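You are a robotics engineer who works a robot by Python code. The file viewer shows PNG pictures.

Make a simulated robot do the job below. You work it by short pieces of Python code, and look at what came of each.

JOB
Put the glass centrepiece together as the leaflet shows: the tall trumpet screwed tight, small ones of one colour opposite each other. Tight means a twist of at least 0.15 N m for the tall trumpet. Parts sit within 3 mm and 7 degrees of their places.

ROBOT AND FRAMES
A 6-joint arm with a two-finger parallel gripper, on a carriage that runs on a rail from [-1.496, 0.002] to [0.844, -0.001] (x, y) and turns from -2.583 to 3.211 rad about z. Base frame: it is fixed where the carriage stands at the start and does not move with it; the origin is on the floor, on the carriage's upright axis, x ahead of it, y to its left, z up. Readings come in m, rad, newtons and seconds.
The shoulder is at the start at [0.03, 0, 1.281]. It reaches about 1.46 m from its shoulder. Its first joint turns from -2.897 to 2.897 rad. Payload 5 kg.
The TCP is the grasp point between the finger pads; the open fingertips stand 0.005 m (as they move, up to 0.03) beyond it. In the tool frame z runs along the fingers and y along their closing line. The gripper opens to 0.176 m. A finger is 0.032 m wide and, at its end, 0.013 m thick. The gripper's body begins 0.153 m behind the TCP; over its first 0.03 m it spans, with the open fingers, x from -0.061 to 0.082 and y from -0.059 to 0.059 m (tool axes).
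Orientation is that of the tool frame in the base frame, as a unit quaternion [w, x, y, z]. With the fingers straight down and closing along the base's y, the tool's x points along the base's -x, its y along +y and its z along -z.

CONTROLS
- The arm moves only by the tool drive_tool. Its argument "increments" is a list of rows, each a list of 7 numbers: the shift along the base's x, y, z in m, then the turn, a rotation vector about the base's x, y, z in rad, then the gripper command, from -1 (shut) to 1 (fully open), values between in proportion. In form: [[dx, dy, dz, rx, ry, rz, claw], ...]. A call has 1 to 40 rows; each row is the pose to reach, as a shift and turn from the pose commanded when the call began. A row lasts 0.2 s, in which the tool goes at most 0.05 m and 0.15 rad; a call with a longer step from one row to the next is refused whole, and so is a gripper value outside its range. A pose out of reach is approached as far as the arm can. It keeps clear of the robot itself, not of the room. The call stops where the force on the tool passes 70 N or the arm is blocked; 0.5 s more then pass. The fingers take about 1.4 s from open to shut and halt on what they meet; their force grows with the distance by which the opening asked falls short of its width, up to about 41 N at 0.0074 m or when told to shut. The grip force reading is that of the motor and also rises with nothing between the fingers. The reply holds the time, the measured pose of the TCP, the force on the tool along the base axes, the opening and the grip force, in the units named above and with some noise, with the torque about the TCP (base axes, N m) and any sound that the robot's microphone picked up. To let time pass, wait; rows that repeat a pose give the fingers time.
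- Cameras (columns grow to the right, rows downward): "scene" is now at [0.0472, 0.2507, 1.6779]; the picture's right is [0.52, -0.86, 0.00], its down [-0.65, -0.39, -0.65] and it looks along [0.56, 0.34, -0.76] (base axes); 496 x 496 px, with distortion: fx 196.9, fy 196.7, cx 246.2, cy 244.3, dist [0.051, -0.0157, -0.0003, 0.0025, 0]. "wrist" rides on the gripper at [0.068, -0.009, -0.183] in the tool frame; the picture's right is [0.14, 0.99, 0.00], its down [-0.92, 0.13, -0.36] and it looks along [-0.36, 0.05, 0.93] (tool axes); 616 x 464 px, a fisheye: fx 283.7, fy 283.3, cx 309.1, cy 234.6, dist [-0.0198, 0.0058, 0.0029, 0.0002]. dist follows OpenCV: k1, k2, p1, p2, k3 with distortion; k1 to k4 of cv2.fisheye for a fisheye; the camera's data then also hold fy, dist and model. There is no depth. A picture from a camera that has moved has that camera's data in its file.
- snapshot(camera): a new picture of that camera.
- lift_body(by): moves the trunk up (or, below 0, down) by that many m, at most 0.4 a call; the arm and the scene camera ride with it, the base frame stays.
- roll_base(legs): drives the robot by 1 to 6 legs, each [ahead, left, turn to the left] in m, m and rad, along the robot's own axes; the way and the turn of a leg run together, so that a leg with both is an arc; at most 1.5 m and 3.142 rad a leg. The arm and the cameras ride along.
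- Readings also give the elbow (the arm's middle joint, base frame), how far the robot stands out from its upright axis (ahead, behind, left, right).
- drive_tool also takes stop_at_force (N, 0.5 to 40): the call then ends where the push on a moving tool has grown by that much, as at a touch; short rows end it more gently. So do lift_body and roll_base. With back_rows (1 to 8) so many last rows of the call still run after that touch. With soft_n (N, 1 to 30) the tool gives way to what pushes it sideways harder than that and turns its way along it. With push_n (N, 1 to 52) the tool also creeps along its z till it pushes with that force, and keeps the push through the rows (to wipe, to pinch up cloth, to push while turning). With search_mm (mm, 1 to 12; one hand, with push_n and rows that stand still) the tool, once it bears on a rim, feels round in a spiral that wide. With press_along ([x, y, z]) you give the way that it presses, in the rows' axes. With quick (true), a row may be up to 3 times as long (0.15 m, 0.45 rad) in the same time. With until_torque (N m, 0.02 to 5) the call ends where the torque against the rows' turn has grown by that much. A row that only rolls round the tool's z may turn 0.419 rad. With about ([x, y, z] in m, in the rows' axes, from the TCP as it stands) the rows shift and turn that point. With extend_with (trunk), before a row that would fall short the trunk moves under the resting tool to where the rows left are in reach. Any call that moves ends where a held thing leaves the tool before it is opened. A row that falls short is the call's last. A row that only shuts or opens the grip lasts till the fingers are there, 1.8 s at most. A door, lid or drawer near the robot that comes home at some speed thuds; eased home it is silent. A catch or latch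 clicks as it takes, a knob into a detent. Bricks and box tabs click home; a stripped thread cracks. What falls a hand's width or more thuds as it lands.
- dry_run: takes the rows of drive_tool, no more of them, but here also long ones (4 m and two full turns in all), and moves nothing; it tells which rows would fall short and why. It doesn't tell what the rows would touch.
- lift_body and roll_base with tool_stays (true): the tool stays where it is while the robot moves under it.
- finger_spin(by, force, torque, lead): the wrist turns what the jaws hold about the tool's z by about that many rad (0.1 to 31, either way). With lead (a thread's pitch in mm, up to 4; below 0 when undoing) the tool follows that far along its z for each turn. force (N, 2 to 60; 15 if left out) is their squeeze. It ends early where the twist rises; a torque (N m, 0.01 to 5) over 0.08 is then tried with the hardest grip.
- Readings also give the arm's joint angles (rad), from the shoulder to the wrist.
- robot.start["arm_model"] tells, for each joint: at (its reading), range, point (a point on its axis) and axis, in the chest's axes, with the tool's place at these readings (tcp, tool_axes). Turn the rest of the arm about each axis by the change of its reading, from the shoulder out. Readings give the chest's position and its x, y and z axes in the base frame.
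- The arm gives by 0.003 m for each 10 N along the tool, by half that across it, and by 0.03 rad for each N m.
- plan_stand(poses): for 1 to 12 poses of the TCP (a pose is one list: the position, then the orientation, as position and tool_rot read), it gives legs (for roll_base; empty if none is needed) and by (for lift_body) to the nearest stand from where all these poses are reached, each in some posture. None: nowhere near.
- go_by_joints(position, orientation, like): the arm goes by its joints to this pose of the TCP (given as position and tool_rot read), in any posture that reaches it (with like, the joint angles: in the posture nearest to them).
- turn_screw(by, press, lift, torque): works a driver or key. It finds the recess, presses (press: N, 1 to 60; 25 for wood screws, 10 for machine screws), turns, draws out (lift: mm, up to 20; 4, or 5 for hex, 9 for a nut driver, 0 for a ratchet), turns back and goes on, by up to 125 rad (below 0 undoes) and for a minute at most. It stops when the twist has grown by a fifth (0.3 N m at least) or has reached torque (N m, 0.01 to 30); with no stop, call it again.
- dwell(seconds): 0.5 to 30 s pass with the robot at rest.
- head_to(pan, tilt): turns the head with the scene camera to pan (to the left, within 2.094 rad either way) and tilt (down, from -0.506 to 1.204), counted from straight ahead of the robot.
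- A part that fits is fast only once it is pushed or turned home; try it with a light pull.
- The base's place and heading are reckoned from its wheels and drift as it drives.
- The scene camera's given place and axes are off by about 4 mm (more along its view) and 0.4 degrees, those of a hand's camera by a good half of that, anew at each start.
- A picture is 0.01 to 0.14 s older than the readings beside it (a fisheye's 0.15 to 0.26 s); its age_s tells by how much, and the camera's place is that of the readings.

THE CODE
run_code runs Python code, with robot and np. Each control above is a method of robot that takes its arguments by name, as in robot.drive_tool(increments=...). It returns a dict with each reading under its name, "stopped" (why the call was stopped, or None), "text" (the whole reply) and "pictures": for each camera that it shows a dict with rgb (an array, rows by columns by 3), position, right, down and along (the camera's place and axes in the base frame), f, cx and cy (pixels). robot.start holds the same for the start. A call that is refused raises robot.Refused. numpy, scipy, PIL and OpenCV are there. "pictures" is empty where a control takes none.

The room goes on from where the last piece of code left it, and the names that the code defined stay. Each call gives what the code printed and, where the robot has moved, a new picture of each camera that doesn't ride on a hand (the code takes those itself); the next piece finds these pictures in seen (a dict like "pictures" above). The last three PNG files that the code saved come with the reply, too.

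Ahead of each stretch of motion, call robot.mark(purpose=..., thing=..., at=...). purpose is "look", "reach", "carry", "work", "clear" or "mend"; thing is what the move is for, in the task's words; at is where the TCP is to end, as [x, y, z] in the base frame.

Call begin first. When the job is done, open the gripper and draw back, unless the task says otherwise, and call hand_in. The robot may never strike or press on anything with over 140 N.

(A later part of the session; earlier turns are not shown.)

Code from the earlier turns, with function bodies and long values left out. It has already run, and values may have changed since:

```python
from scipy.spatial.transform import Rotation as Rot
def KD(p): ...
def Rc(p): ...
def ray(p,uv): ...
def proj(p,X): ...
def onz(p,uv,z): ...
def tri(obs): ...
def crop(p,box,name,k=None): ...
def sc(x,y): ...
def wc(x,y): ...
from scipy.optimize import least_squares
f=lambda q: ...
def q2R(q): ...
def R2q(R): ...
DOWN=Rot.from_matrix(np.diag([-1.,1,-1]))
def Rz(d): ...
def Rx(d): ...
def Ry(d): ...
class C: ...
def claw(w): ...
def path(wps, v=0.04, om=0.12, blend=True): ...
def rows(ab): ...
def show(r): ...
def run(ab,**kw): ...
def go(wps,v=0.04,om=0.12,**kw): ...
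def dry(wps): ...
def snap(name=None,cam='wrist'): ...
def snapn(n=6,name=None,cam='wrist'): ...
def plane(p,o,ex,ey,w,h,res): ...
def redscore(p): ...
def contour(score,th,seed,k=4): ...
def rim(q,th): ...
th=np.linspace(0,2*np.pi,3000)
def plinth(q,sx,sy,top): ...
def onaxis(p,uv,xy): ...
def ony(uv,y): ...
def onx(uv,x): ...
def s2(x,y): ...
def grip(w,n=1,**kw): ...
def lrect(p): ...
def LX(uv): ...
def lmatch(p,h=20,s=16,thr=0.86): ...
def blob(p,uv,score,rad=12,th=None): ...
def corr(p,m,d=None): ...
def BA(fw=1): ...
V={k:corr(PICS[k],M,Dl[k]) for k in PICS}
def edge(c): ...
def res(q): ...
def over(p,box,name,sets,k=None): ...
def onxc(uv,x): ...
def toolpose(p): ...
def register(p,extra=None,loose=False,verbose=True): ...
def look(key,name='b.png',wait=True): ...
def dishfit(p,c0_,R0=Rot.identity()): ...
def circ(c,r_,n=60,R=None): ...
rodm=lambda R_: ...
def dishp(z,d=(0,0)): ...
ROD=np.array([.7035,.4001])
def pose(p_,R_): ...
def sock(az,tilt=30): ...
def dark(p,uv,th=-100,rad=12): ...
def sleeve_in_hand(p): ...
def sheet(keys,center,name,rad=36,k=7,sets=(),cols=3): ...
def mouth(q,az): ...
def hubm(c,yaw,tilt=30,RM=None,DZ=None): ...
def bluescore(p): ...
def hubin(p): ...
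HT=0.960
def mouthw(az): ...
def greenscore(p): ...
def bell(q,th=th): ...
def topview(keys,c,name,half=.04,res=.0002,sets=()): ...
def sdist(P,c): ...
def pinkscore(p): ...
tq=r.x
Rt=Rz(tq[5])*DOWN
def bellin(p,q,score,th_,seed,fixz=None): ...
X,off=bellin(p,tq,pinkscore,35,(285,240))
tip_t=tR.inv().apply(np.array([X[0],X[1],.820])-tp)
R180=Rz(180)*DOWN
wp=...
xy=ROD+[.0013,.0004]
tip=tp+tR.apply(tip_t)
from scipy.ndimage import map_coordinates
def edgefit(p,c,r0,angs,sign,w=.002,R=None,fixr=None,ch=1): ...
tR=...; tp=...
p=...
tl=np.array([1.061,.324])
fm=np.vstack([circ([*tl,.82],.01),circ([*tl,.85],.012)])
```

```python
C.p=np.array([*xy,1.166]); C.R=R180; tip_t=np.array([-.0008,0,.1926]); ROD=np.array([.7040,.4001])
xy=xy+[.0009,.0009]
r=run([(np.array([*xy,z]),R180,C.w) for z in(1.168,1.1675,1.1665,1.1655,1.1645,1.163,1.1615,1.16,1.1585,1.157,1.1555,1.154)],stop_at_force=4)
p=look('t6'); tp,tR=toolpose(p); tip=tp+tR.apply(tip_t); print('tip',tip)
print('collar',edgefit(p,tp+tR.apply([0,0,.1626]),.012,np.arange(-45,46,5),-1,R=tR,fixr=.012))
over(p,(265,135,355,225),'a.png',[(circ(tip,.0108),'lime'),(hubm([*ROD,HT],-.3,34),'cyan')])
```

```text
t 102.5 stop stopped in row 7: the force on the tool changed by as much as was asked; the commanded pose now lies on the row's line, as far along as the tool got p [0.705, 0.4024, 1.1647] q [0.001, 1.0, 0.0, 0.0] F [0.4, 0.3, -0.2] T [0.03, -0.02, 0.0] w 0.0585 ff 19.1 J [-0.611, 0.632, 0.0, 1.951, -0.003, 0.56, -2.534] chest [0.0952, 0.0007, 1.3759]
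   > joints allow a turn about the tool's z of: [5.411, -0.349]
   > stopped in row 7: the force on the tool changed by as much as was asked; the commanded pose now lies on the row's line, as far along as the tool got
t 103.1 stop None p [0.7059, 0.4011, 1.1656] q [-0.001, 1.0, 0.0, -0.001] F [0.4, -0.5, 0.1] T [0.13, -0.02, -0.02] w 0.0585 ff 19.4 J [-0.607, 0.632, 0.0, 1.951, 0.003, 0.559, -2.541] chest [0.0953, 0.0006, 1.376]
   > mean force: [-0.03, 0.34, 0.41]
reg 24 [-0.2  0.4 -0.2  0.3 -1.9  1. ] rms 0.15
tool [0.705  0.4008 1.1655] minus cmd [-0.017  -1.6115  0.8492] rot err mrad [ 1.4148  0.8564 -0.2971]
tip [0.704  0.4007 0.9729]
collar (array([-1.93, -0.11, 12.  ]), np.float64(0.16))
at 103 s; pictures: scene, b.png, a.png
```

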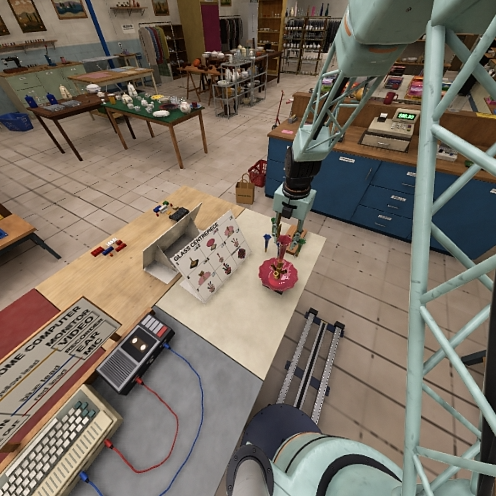

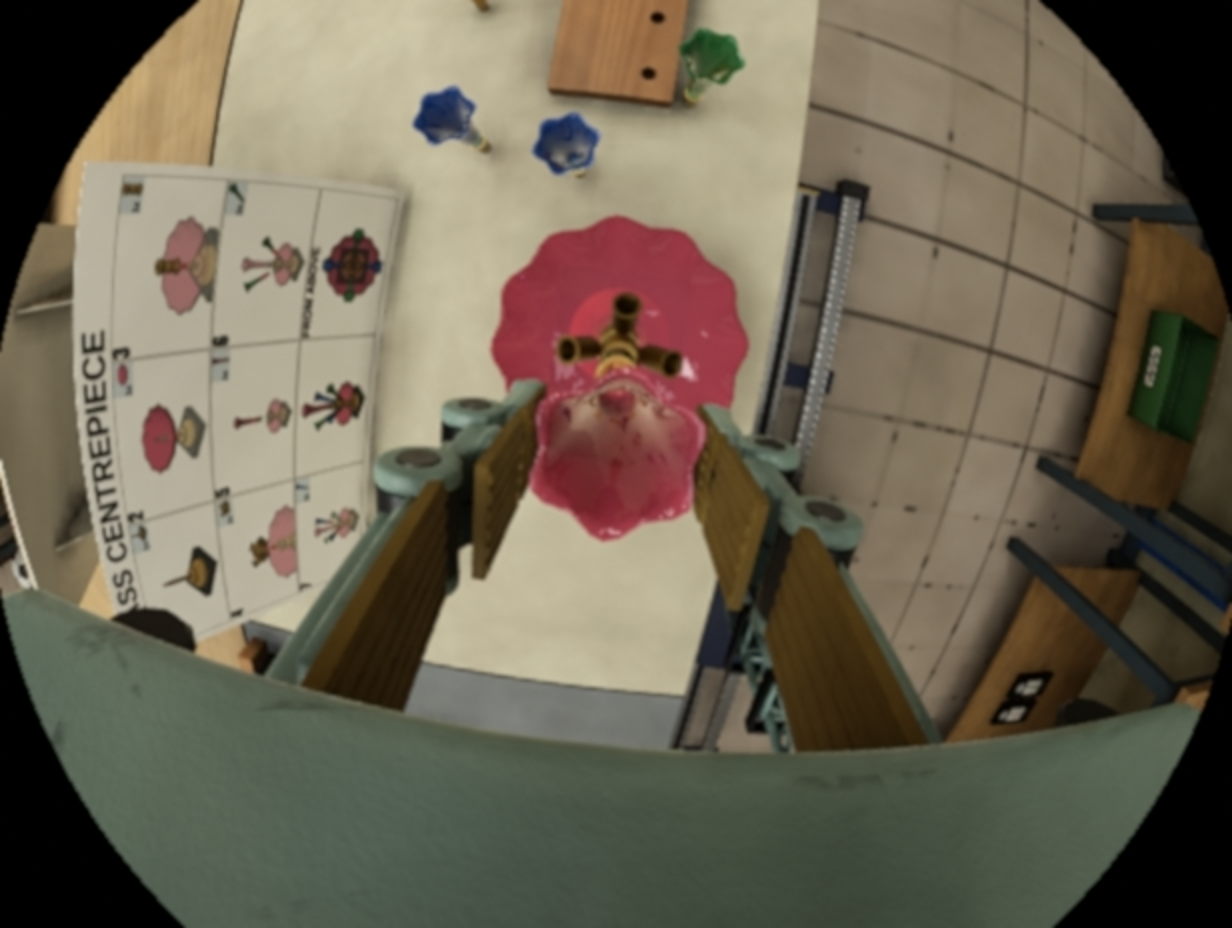

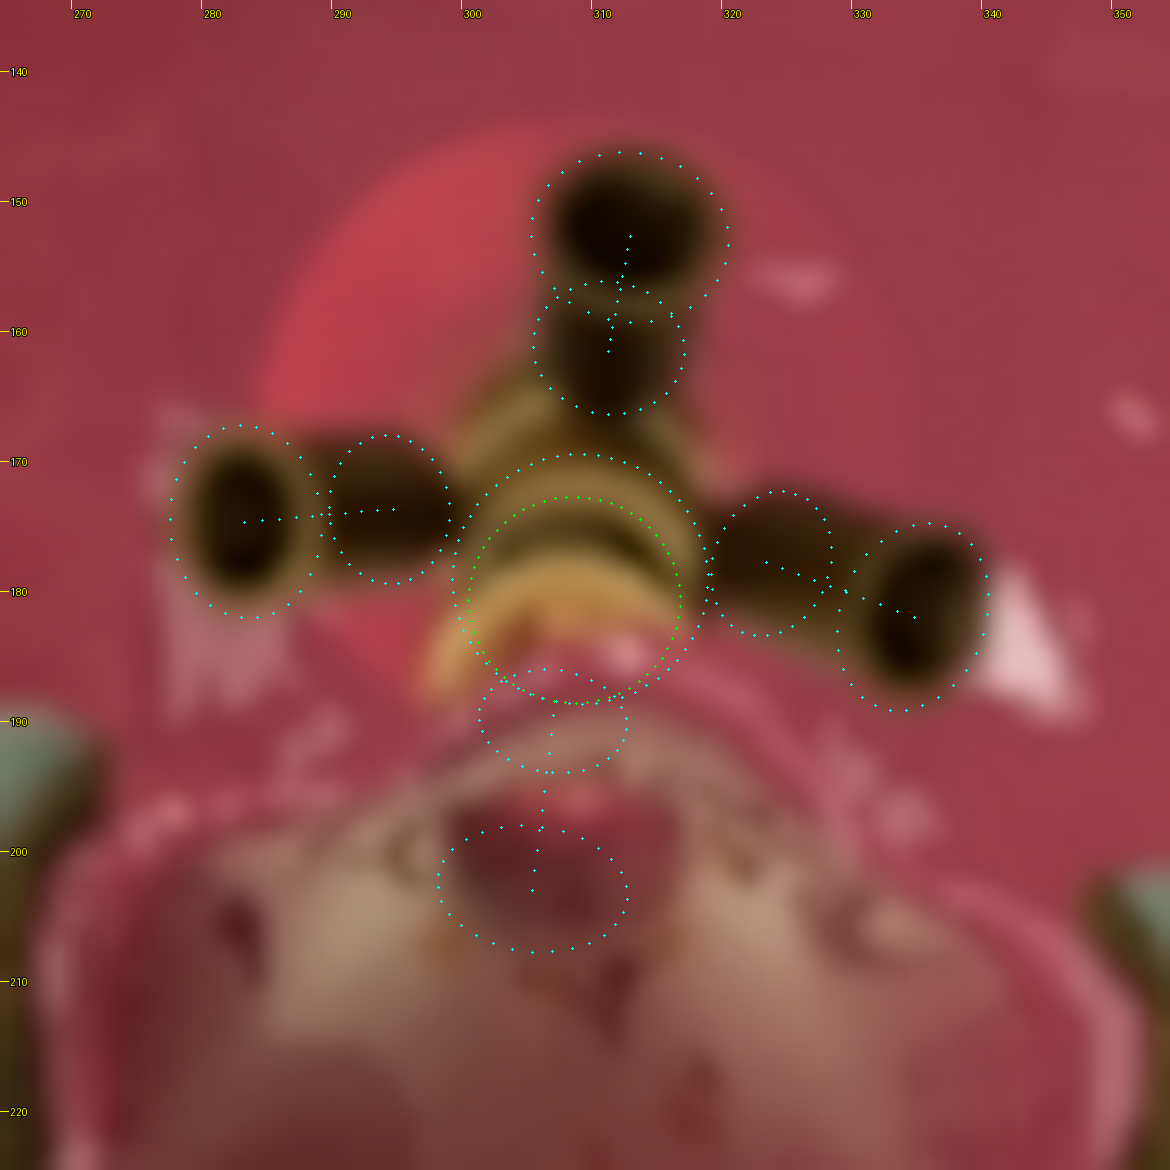

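```python
robot.mark(purpose='work',thing='tall trumpet',at=[*ROD,1.153])
ecc=R180.apply([-.0007,0,0])
inc=[]
for a in np.linspace(0,5.2,37)[1:]:
    s_=ecc-Rot.from_rotvec([0,0,-a]).apply(ecc); inc.append([s_[0],s_[1],0,0,0,-float(a),claw(C.w)])
r=robot.drive_tool(increments=inc,push_n=4,until_torque=0.15); show(r)
C.p=np.array(r['position']);C.R=q2R(r['tool_rot'])
p=look('t7'); tp,tR=toolpose(p); tip=tp+tR.apply(tip_t); print('tip',tip)
print('collar',edgefit(p,tp+tR.apply([0,0,.1626]),.012,np.arange(-45,46,5),-1,R=tR,fixr=.012))
over(p,(245,135,375,285),'a.png',[(circ(tip,.0108),'lime'),(hubm([*ROD,HT],-.3,34),'cyan')])
```

```text
t 110.7 stop None p [0.7048, 0.4024, 1.156] q [0.0, 0.857, 0.516, -0.001] F [-0.2, 0.2, 2.1] T [0.02, 0.0, 0.0] w 0.0585 ff 19.2 J [-0.611, 0.644, 0.0, 1.955, -0.002, 0.545, 2.665] chest [0.0952, 0.0006, 1.376]
   > joints allow a turn about the tool's z of: [0.349, -5.585]
t 111.2 stop None p [0.7048, 0.4024, 1.156] q [0.001, 0.858, 0.514, -0.001] F [0.1, -1.5, 2.7] T [-0.07, -0.05, -0.01] w 0.0585 ff 18.9 J [-0.609, 0.644, 0.0, 1.955, -0.002, 0.545, 2.669] chest [0.0951, 0.0006, 1.376]
   > mean force: [0.09, -0.25, 2.47]
reg 12 [ 0.6  0.8  0.5  1.9 -1.3 -0.5] rms 0.1
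tool [0.704  0.4013 1.1561] minus cmd [-0.8009 -1.1459  0.0869] rot err mrad [-2.1847 -0.9597 -6.1236]
tip [0.7035 0.3999 0.9635]
collar (array([-1.31, -0.06, 12.  ]), np.float64(0.11))
at 111 s; pictures: scene, b.png, a.png
```

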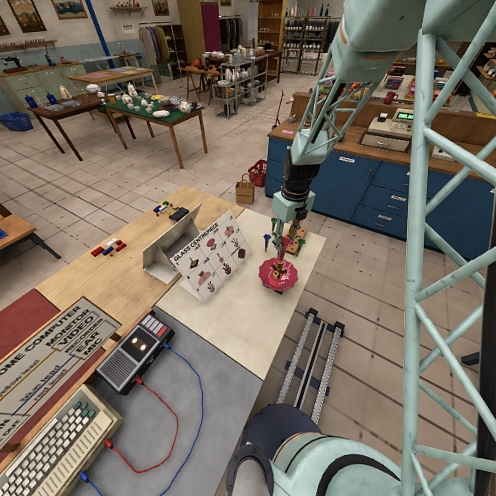

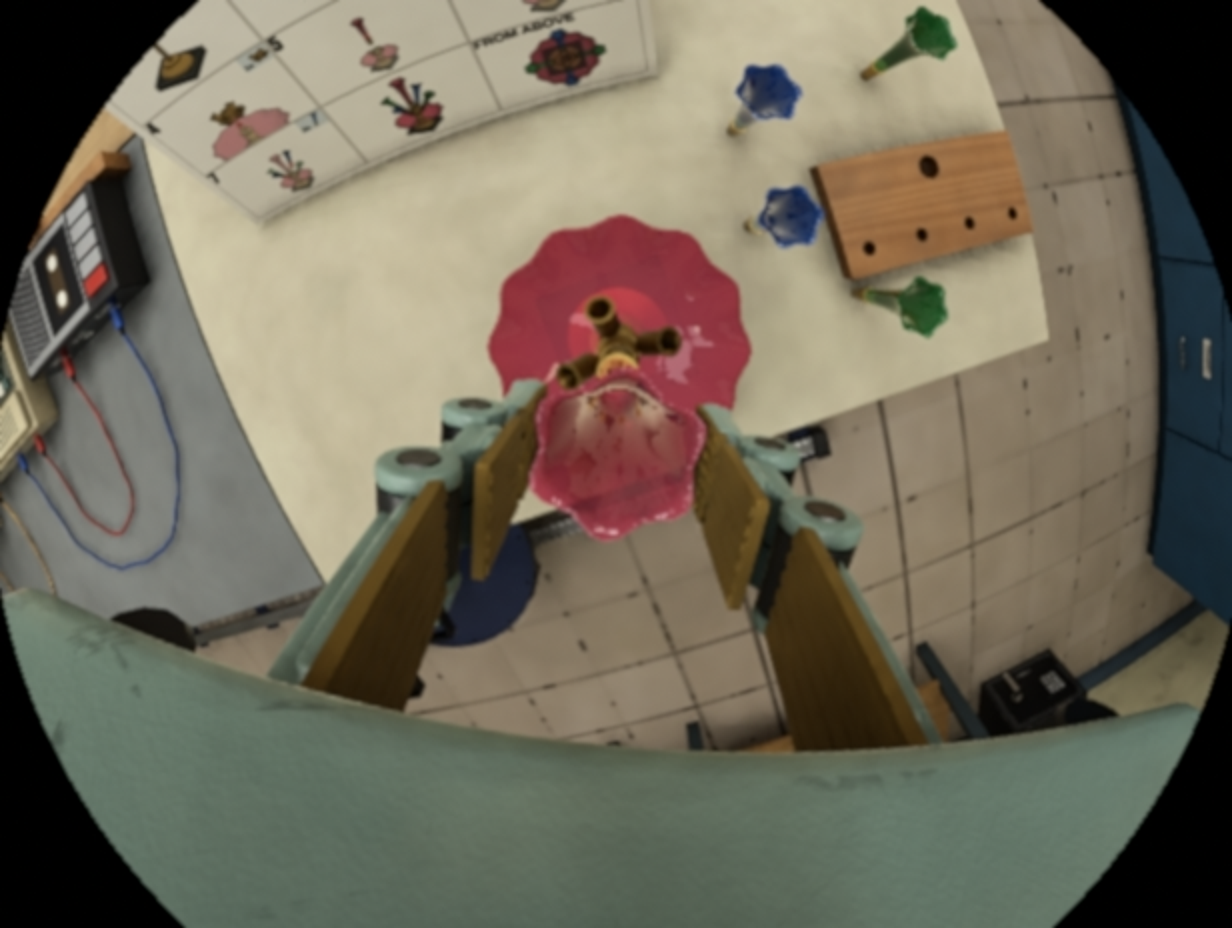

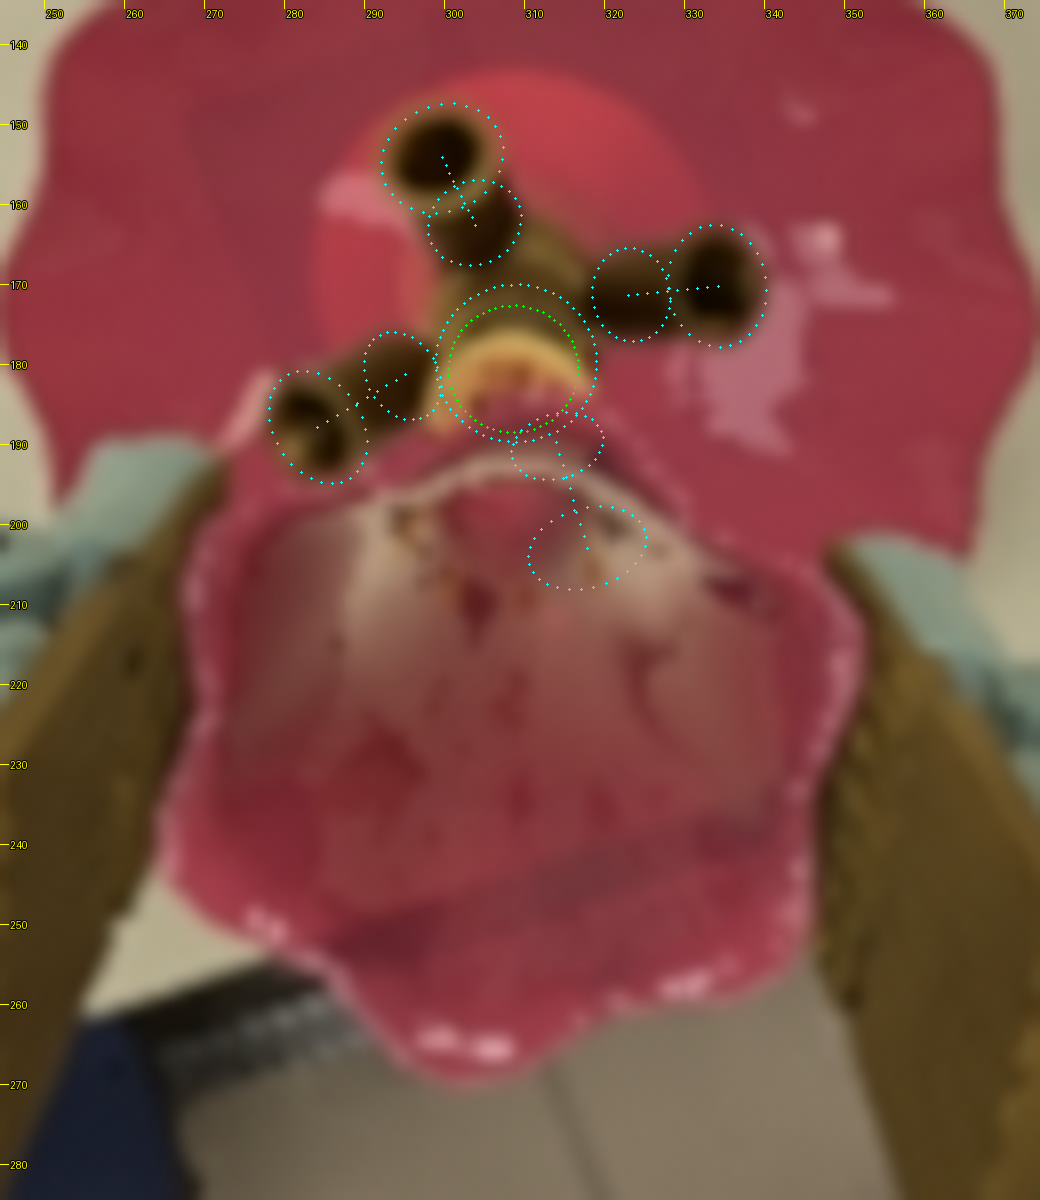

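```python
def spin(a,w,step,dz=0,dxy=(0,0),**kw):
    n=int(np.ceil(abs(a)/step)); inc=[[0,0,dz*k/n,0,0,-a*k/n,claw(w)] for k in range(1,n+1)]
    r=robot.drive_tool(increments=inc,**kw); show(r); C.p=np.array(r['position']);C.R=q2R(r['tool_rot']);C.w=w; return r
r=run([(C.p+[0,-.0008,.0008],C.R,0.066),(C.p+[0,-.0008,.0008],C.R,0.074)])
p=look('t8',wait=False,name=None); tp,tR=toolpose(p)
X,off=bellin(p,[*tp[:2],tp[2]-.003,tq[3],tq[4],-118],lambda p:-np.abs(0*pinkscore(p))+pinkscore(p),35,(300,255))
over(p,(245,135,375,285),'a.png',[(bell([*ROD,1.1532,tq[3],tq[4],-118],th[::20]),'cyan')])
```

```text
t 111.8 stop None p [0.7055, 0.402, 1.1545] q [0.001, 0.858, 0.514, -0.001] F [0.7, 0.1, 0.4] T [0.0, 0.0, -0.01] w 0.0743 ff 0.0 J [-0.609, 0.646, 0.0, 1.957, -0.002, 0.543, 2.667] chest [0.0951, 0.0007, 1.3759]
   > joints allow a turn about the tool's z of: [0.349, -5.585]
reg 12 [-0.   1.   0.7  2.6 -0.8 -1.8] rms 0.07
tool [0.7045 0.4002 1.1551] minus cmd [-0.2827 -1.3933 -1.7452] rot err mrad [-1.0164 -2.4069 -8.0786]
bell [0.7033 0.3998 1.1521] -118.93372803763228 in tool [-0.001  -0.0009  0.003 ] med 27.21
at 112 s; pictures: scene, a.png
```

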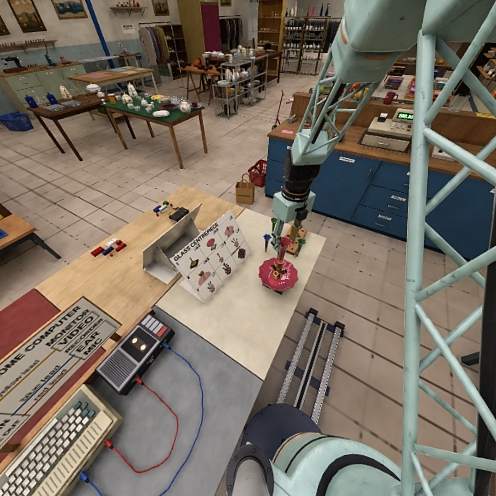

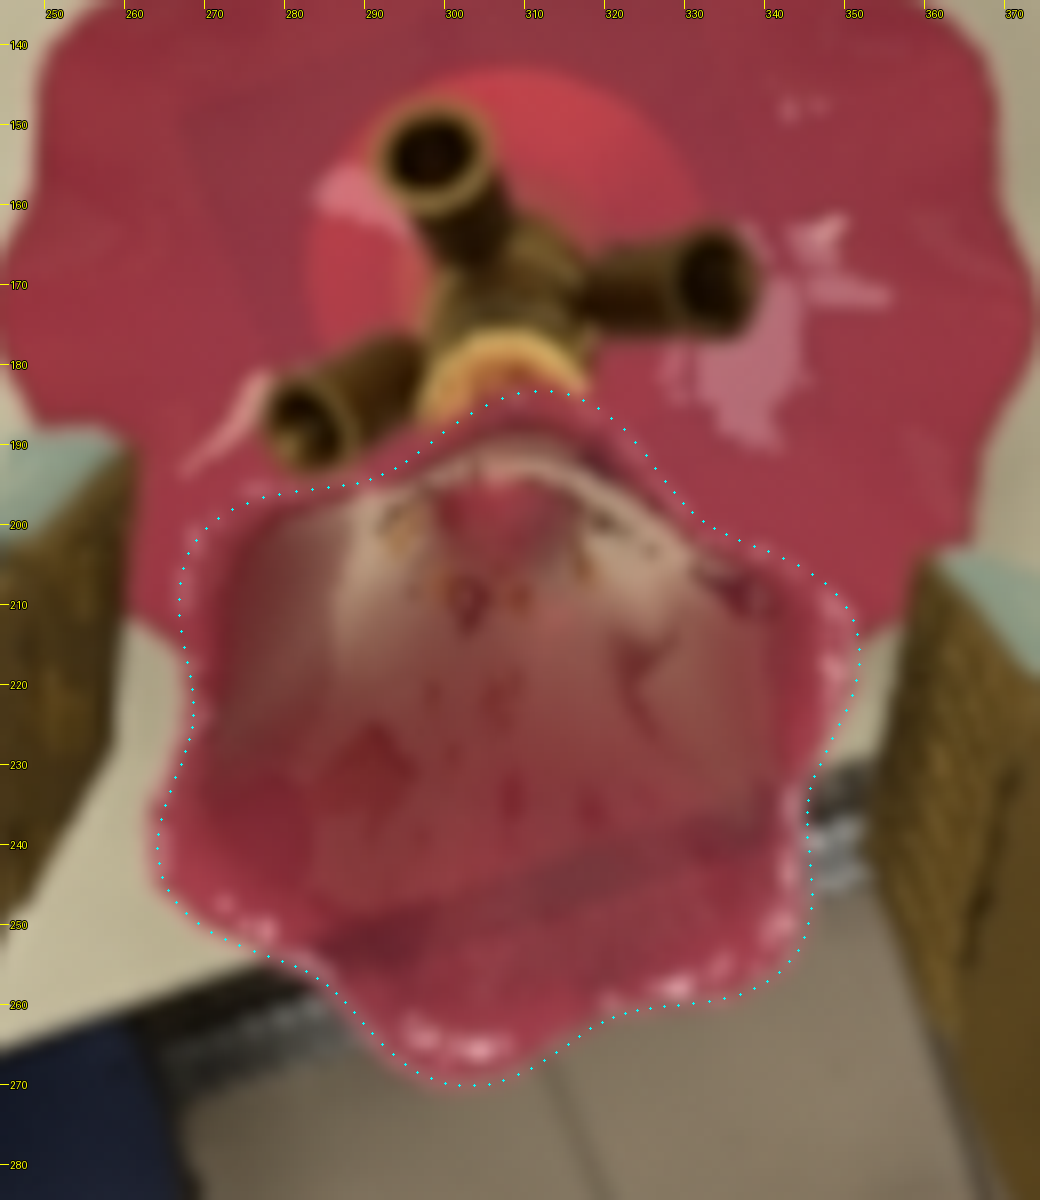

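```python
r=spin(-5.236,0.074,0.41)
r=grip(0.0555)
print('z before',r['position'][2])
r=spin(5.236,0.0555,0.25,push_n=3,until_torque=0.12)
p=look('t9',wait=False,name=None); tp,tR=toolpose(p)
yaw=lambda R: np.degrees((R*DOWN.inv()).as_rotvec()[2])
over(p,(245,135,375,285),'a.png',[(bell([*ROD,tp[2]-.002,tq[3],tq[4],yaw(tR)],th[::20]),'cyan'),(hubm([*ROD,HT],-.3,34),'cyan')])
```

```text
t 115.6 stop None p [0.7066, 0.4024, 1.1542] q [0.002, 1.0, 0.019, -0.001] F [0.7, 0.5, -0.5] T [0.0, -0.01, -0.03] w 0.0743 ff 0.0 J [-0.611, 0.646, 0.0, 1.951, -0.005, 0.55, -2.569] chest [0.0953, 0.0007, 1.376]
   > joints allow a turn about the tool's z of: [5.585, -0.349]
t 116.7 stop None p [0.7056, 0.4001, 1.1544] q [0.002, 1.0, 0.018, -0.001] F [2.0, -3.5, 0.9] T [-0.07, -0.02, -0.01] w 0.0606 ff 19.7 J [-0.609, 0.646, 0.0, 1.953, -0.005, 0.548, -2.571] chest [0.0953, 0.0005, 1.376]
   > mean force: [0.56, -1.63, -0.08]
   > joints allow a turn about the tool's z of: [5.585, -0.349]
z before 1.1544
t 122.2 stop None p [0.7047, 0.4029, 1.1528] q [0.001, 0.856, 0.516, 0.001] F [-2.3, 3.3, 1.7] T [-0.04, 0.0, 0.01] w 0.0606 ff 19.7 J [-0.611, 0.646, 0.0, 1.958, -0.007, 0.538, 2.669] chest [0.095, 0.0007, 1.376]
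   > joints allow a turn about the tool's z of: [0.349, -5.585]
no registration
tool [0.704  0.4003 1.1538] minus cmd [-0.6562 -2.6294  1.048 ] rot err mrad [-4.4052 -0.7213 -1.491 ]
at 122 s; pictures: scene, a.png
```

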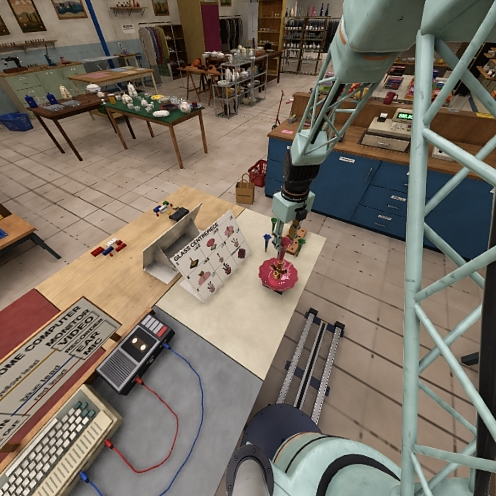

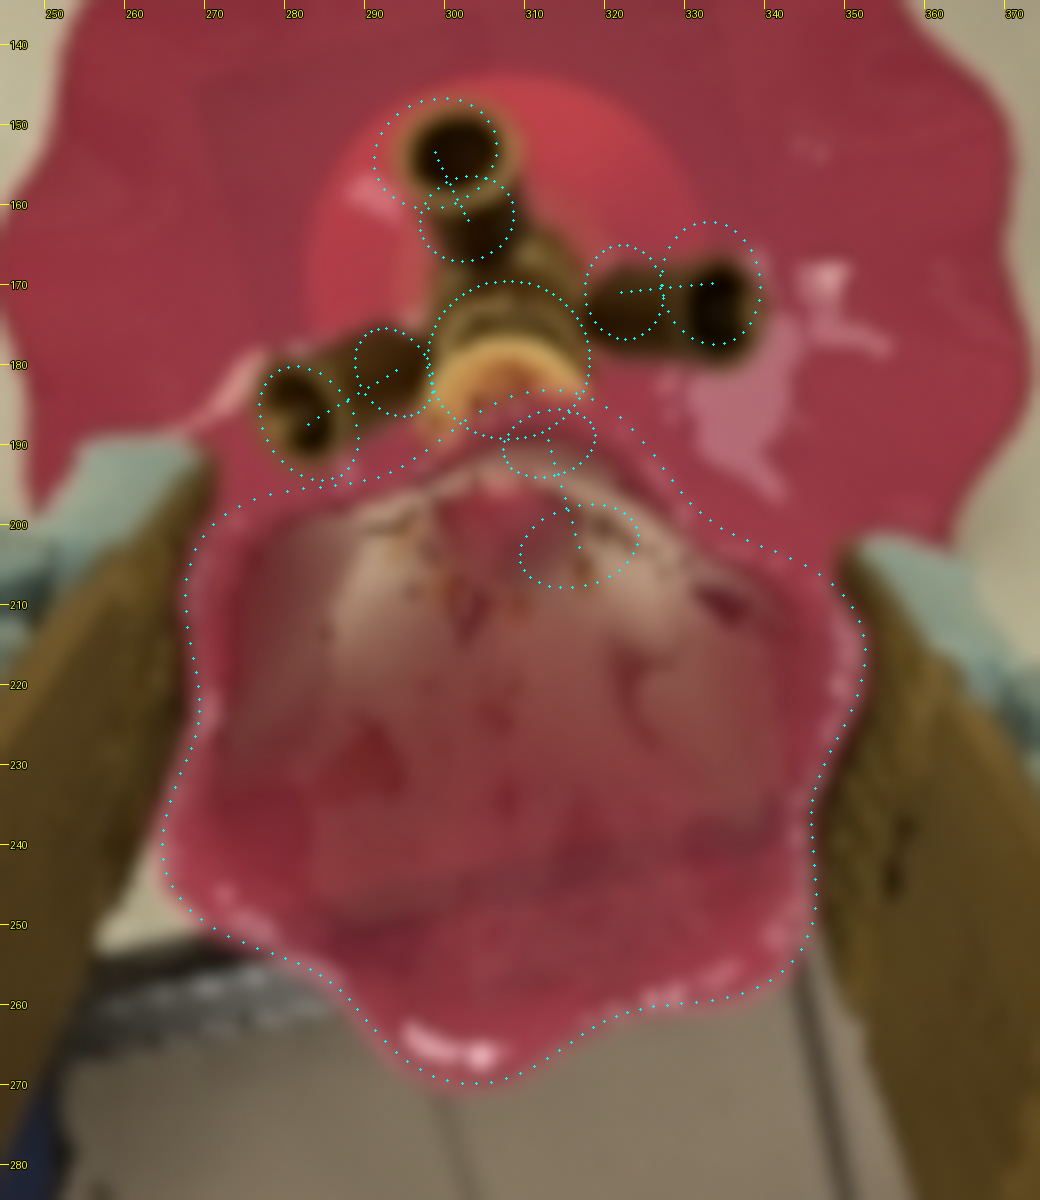

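```python
p=look('t10'); tp,tR=toolpose(p)
over(p,(245,135,375,285),'a.png',[(bell([*ROD,tp[2]-.002,tq[3],tq[4],yaw(tR)],th[::20]),'cyan'),(hubm([*ROD,HT],-.3,34),'cyan')])
```

```text
t 122.7 stop None p [0.7047, 0.4029, 1.1528] q [0.001, 0.856, 0.516, 0.001] F [-2.2, 3.4, 3.4] T [0.02, 0.03, 0.02] w 0.0606 ff 19.8 J [-0.611, 0.646, 0.0, 1.958, -0.005, 0.538, 2.667] chest [0.095, 0.0008, 1.376]
   > mean force: [-1.54, 2.42, 3.13]
reg 12 [ 0.2  0.9  0.7  2.2 -0.2 -0.6] rms 0.1
tool [0.7042 0.4016 1.1545] minus cmd [-0.476  -1.2729  1.6814] rot err mrad [-1.81   -1.1714 -0.9936]
at 123 s; pictures: scene, b.png, a.png
```

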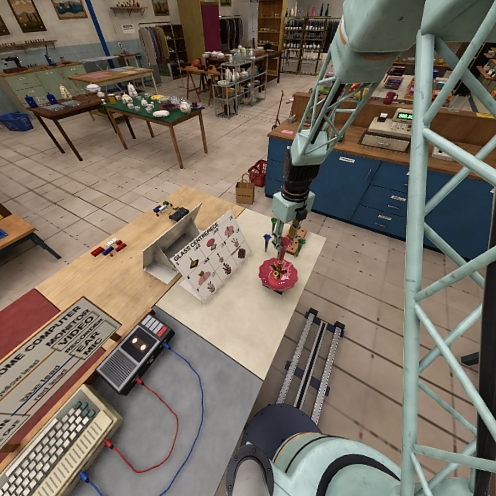

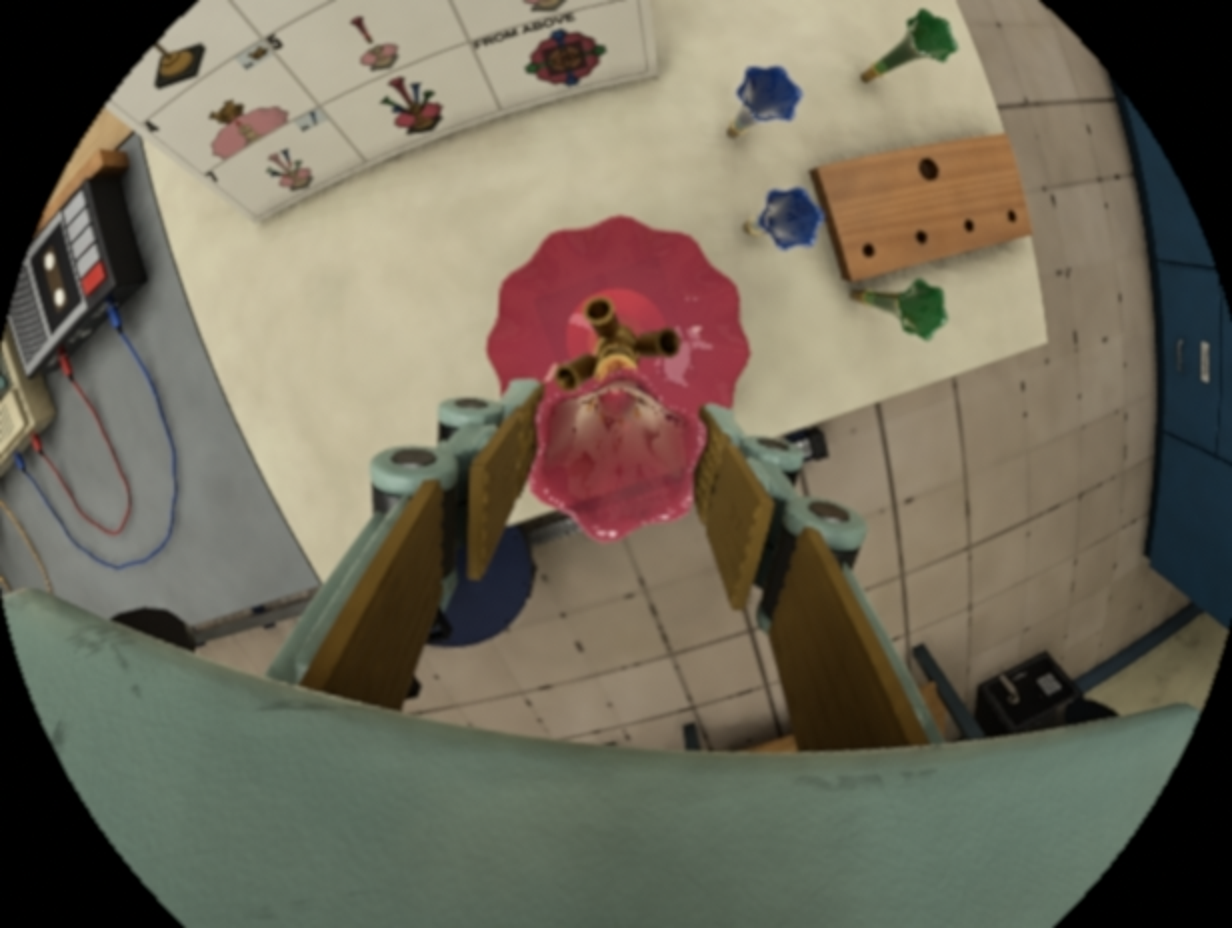

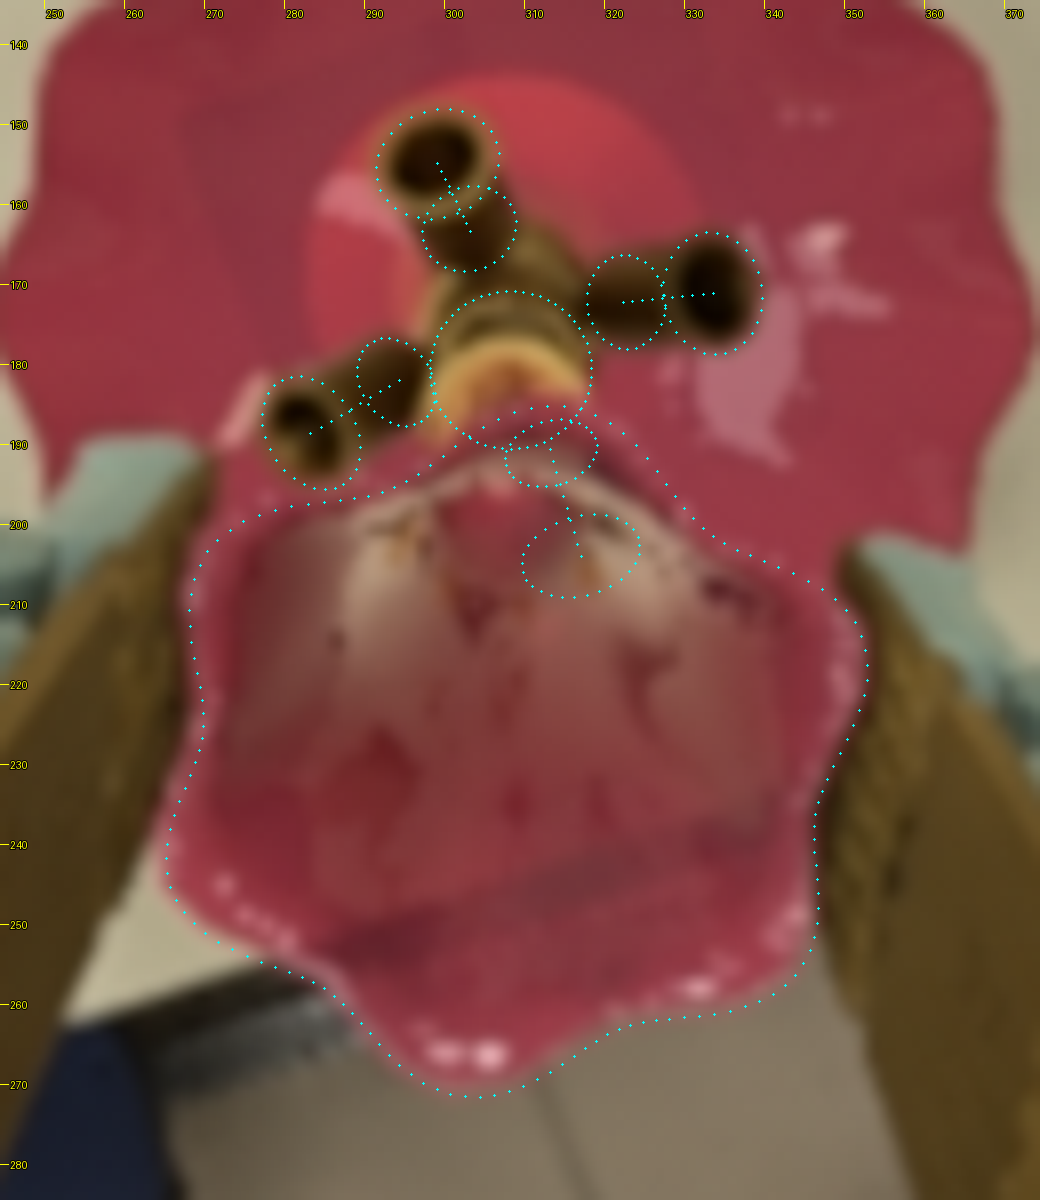

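```python
def stroke(w=0.0565,step=0.2,tq_=0.12):
    r=grip(0.074); r=spin(-5.236,0.074,0.41); r=grip(w); z0=r['position'][2]
    r=spin(5.236,w,step,push_n=3,until_torque=tq_); print('dz',r['position'][2]-z0); return r
r=stroke(step=0.17)
p=snapn(); crop(p,(245,135,375,285),'a.png')
```

```text
t 123.9 stop None p [0.7046, 0.403, 1.1528] q [0.001, 0.856, 0.516, 0.001] F [-0.5, -1.0, -0.2] T [0.0, -0.01, 0.01] w 0.0739 ff 0.0 J [-0.613, 0.646, 0.0, 1.958, -0.007, 0.538, 2.669] chest [0.0952, 0.0007, 1.376]
   > mean force: [0.04, -0.09, 0.22]
   > joints allow a turn about the tool's z of: [0.349, -5.585]
t 127.7 stop None p [0.7063, 0.4014, 1.153] q [0.002, 1.0, 0.02, -0.002] F [0.4, 0.4, -0.2] T [-0.02, -0.01, 0.0] w 0.0739 ff 0.1 J [-0.609, 0.648, 0.0, 1.955, -0.002, 0.543, -2.576] chest [0.0952, 0.0009, 1.376]
   > joints allow a turn about the tool's z of: [5.585, -0.349]
t 128.5 stop None p [0.7064, 0.4011, 1.153] q [0.001, 1.0, 0.019, -0.002] F [0.3, -0.9, -0.3] T [0.0, 0.0, 0.06] w 0.0587 ff 6.7 J [-0.609, 0.648, 0.0, 1.955, -0.002, 0.543, -2.574] chest [0.0952, 0.0007, 1.376]
   > mean force: [-0.13, 0.0, -0.34]
   > joints allow a turn about the tool's z of: [5.585, -0.349]
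t 132.7 stop stopped in row 19: the held thing left the tool; the commanded pose is now the measured one p [0.7062, 0.402, 1.1522] q [0.002, -0.171, 0.985, 0.0] F [0.3, 0.9, 0.3] T [0.02, -0.02, 0.03] w 0.0567 ff 0.6 J [-0.609, 0.648, 0.0, 1.96, 0.0, 0.529, 0.262] chest [0.0952, 0.0007, 1.376]
   > joints allow a turn about the tool's z of: [2.618, -3.142]
   > stopped in row 19: the held thing left the tool; the commanded pose is now the measured one
dz -0.0008000000000001339
at 133 s; pictures: scene, a.png
```

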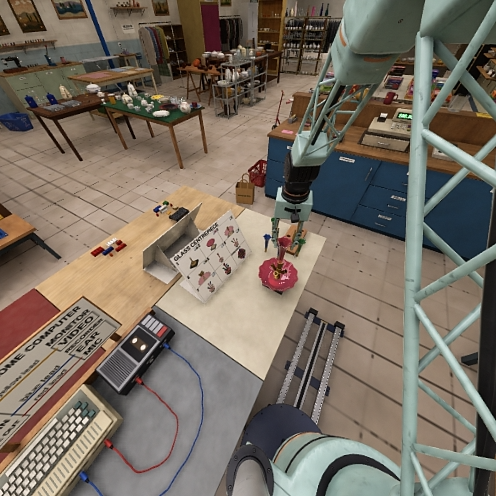

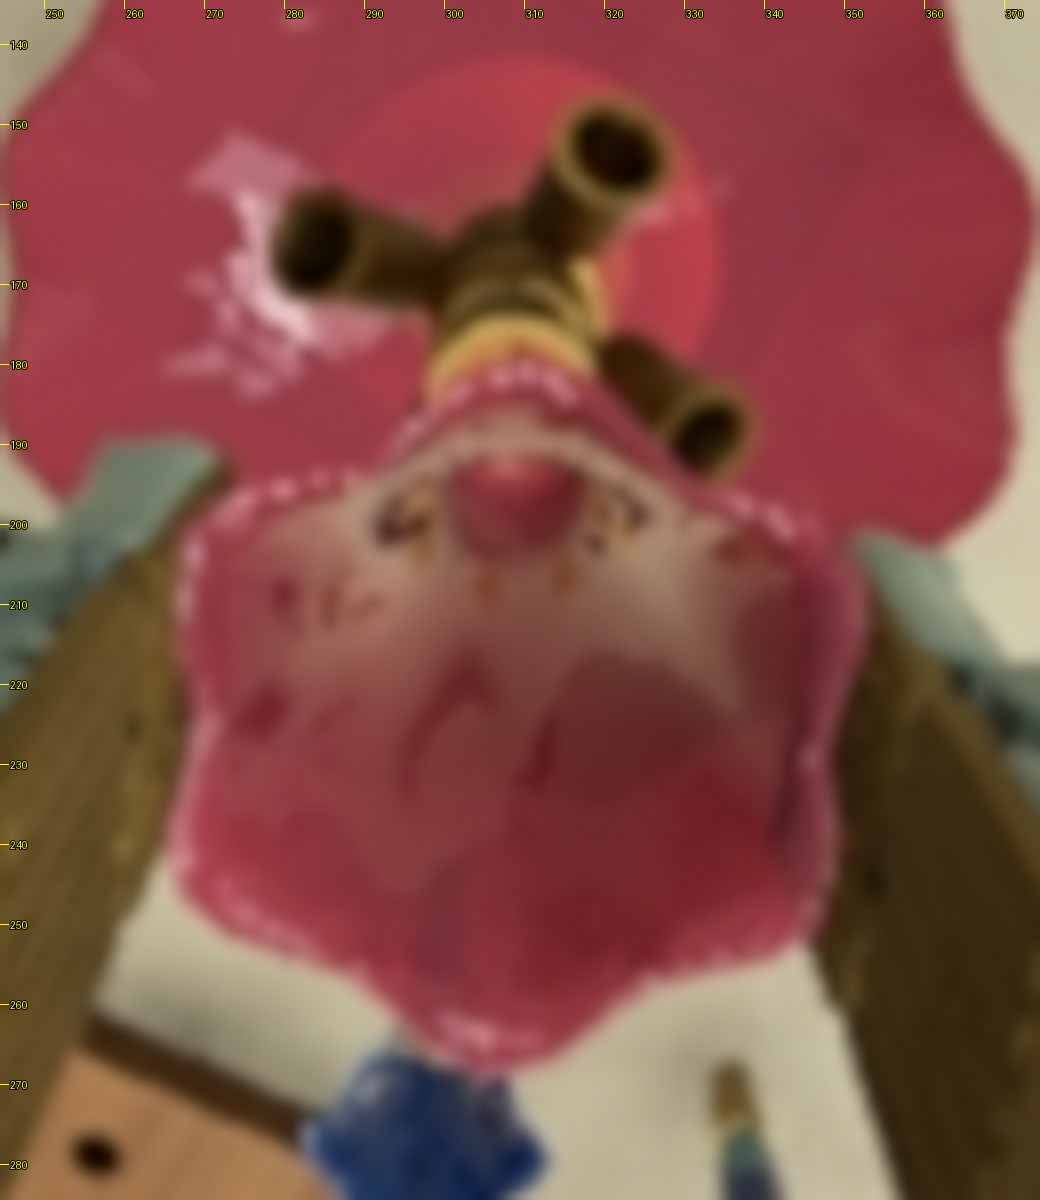

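```python
r=grip(0.053); z0=r['position'][2]
r=spin(2.45,0.053,0.13,push_n=3,until_torque=0.12); print('dz',r['position'][2]-z0)
p=snapn(); crop(p,(245,135,375,285),'a.png')
```

```text
t 133.4 stop None p [0.7061, 0.4021, 1.1523] q [0.002, -0.17, 0.985, 0.0] F [0.1, 0.3, 0.7] T [-0.04, 0.01, 0.01] w 0.0564 ff 16.8 J [-0.609, 0.648, 0.0, 1.96, 0.0, 0.529, 0.262] chest [0.0952, 0.0007, 1.376]
   > mean force: [0.12, 0.6, 0.17]
   > joints allow a turn about the tool's z of: [2.618, -3.142]
t 137.6 stop None p [0.705, 0.4007, 1.1509] q [0.001, 0.869, 0.495, -0.002] F [-4.1, -3.2, 3.2] T [0.01, 0.04, 0.04] w 0.0564 ff 16.1 J [-0.609, 0.651, 0.0, 1.957, -0.003, 0.541, 2.712] chest [0.095, 0.0004, 1.376]
   > joints allow a turn about the tool's z of: [0.175, -5.585]
dz -0.0014000000000000679
at 138 s; pictures: scene, a.png
```

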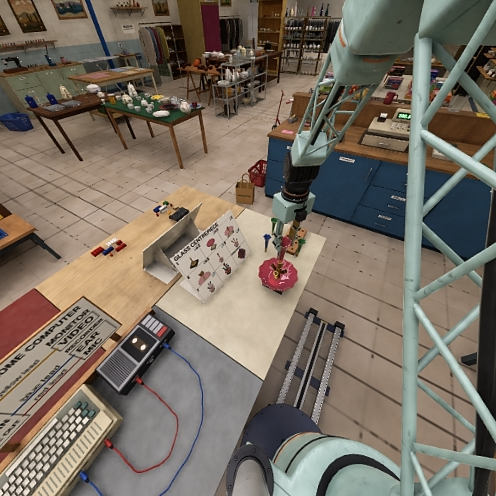

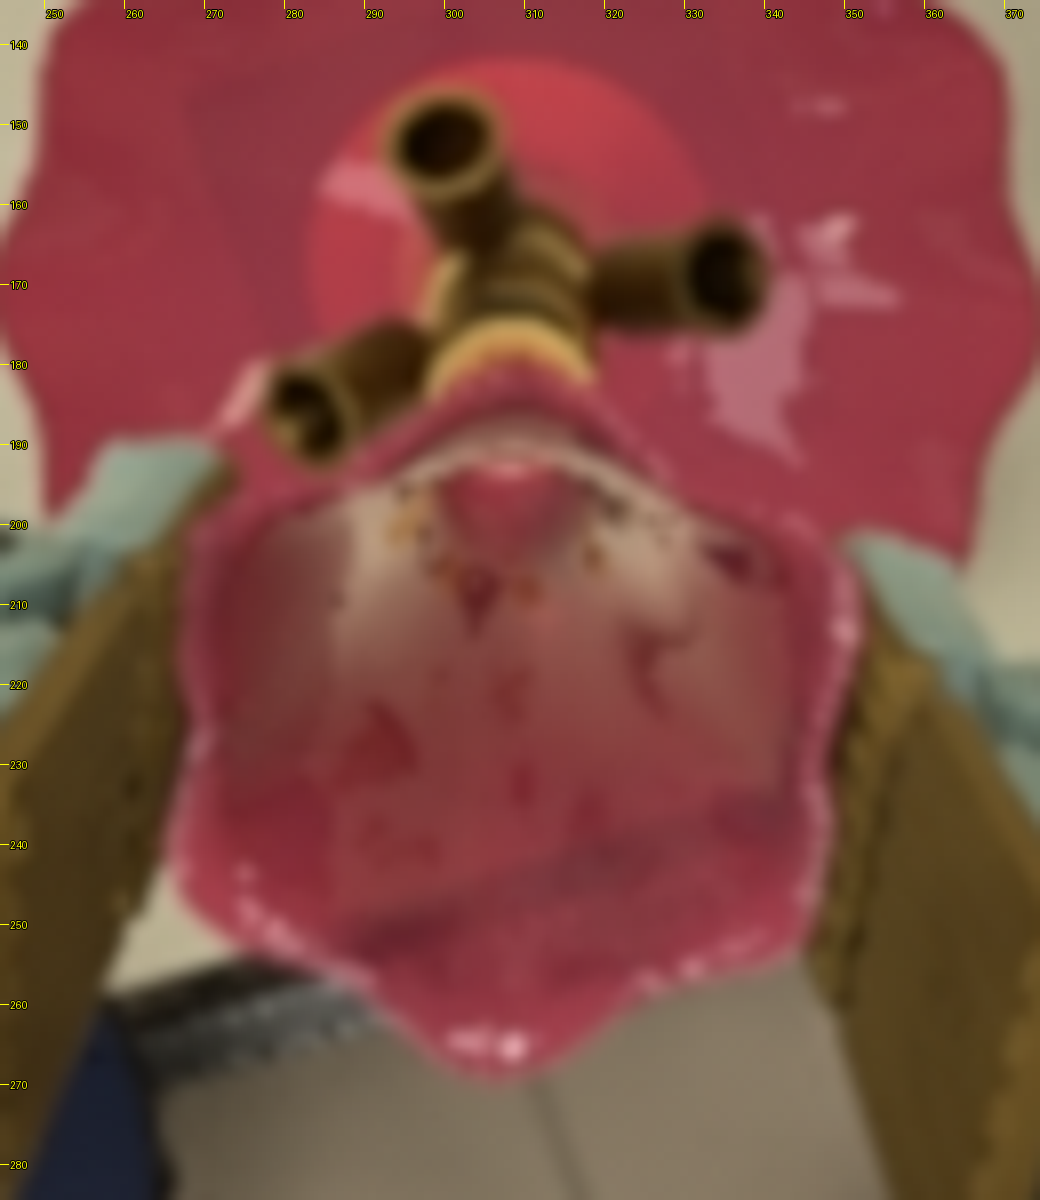

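```python
r=grip(0.074); r=spin(-5.236,0.074,0.41)
p=look('t11',name=None); tp,tR=toolpose(p)
def bellfree(p,q0,score,th_,seed,sel):
    c=contour(score(p),th_,seed); c=c[sel(c)]; tp,tR=toolpose(p)
    r=least_squares(lambda x:sdist(proj(p,bell([x[0],x[1],x[2],q0[3],q0[4],x[3]])),c),[q0[0],q0[1],q0[2],q0[5]],loss='cauchy',f_scale=.5,x_scale=[.001,.001,.001,1])
    print('bell',r.x,'in tool',tR.inv().apply(r.x[:3]-tp),'med',np.median(abs(r.fun)).round(2),len(c)); return r.x
sel=lambda c:c[:,1]>218
bellfree(V['t2'],tq,pinkscore,35,(285,240),sel)
bellfree(V['t8'],[*ROD,1.153,tq[3],tq[4],-118],pinkscore,35,(300,255),sel)
x=bellfree(p,[*ROD,1.151,tq[3],tq[4],yaw(tR)+4],pinkscore,35,(300,255),sel)
over(p,(245,135,375,285),'a.png',[(bell([*x[:3],tq[3],tq[4],x[3]],th[::20]),'cyan'),(hubm([*ROD,HT],-.3,34),'cyan')])
```

```text
t 139.3 stop None p [0.7038, 0.3991, 1.1496] q [0.002, 0.869, 0.495, -0.002] F [0.7, -0.5, 0.3] T [-0.04, 0.03, 0.0] w 0.0739 ff 0.1 J [-0.611, 0.649, 0.0, 1.962, -0.007, 0.536, 2.717] chest [0.0952, 0.0007, 1.376]
   > mean force: [-0.03, 0.3, 0.02]
   > joints allow a turn about the tool's z of: [0.175, -5.585]
t 143.1 stop None p [0.7066, 0.4016, 1.1504] q [0.0, 1.0, -0.003, -0.003] F [-0.1, -0.7, -0.2] T [0.0, 0.01, 0.01] w 0.0739 ff 0.0 J [-0.607, 0.653, 0.0, 1.955, 0.005, 0.538, -2.538] chest [0.0952, 0.0008, 1.376]
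   > joints allow a turn about the tool's z of: [5.411, -0.349]
t 143.7 stop None p [0.7067, 0.4012, 1.1505] q [0.0, 1.0, -0.006, -0.002] F [0.1, -0.3, -0.4] T [0.04, 0.01, -0.02] w 0.0739 ff 0.1 J [-0.607, 0.653, 0.0, 1.957, 0.005, 0.536, -2.531] chest [0.0952, 0.0007, 1.376]
   > mean force: [0.01, -0.08, 0.11]
reg 22 [ 0.  -0.5  0.4  0.1 -2.5  2.8] rms 0.18
tool [0.705  0.4009 1.1501] minus cmd [-1.6156 -0.7234 -0.312 ] rot err mrad [-0.4588 -1.4777 -6.0229]
bell [ 1.0623  0.3242  1.0098 21.9795] in tool [-0.0006  0.0003  0.0027] med 0.11 578
bell [   0.7038    0.4009    1.1546 -118.8626] in tool [ 0.0003 -0.001   0.0005] med 0.16 577
bell [  0.7042   0.4009   1.1516 184.8602] in tool [-0.0008  0.     -0.0015] med 0.08 604
at 144 s; pictures: scene, a.png
```

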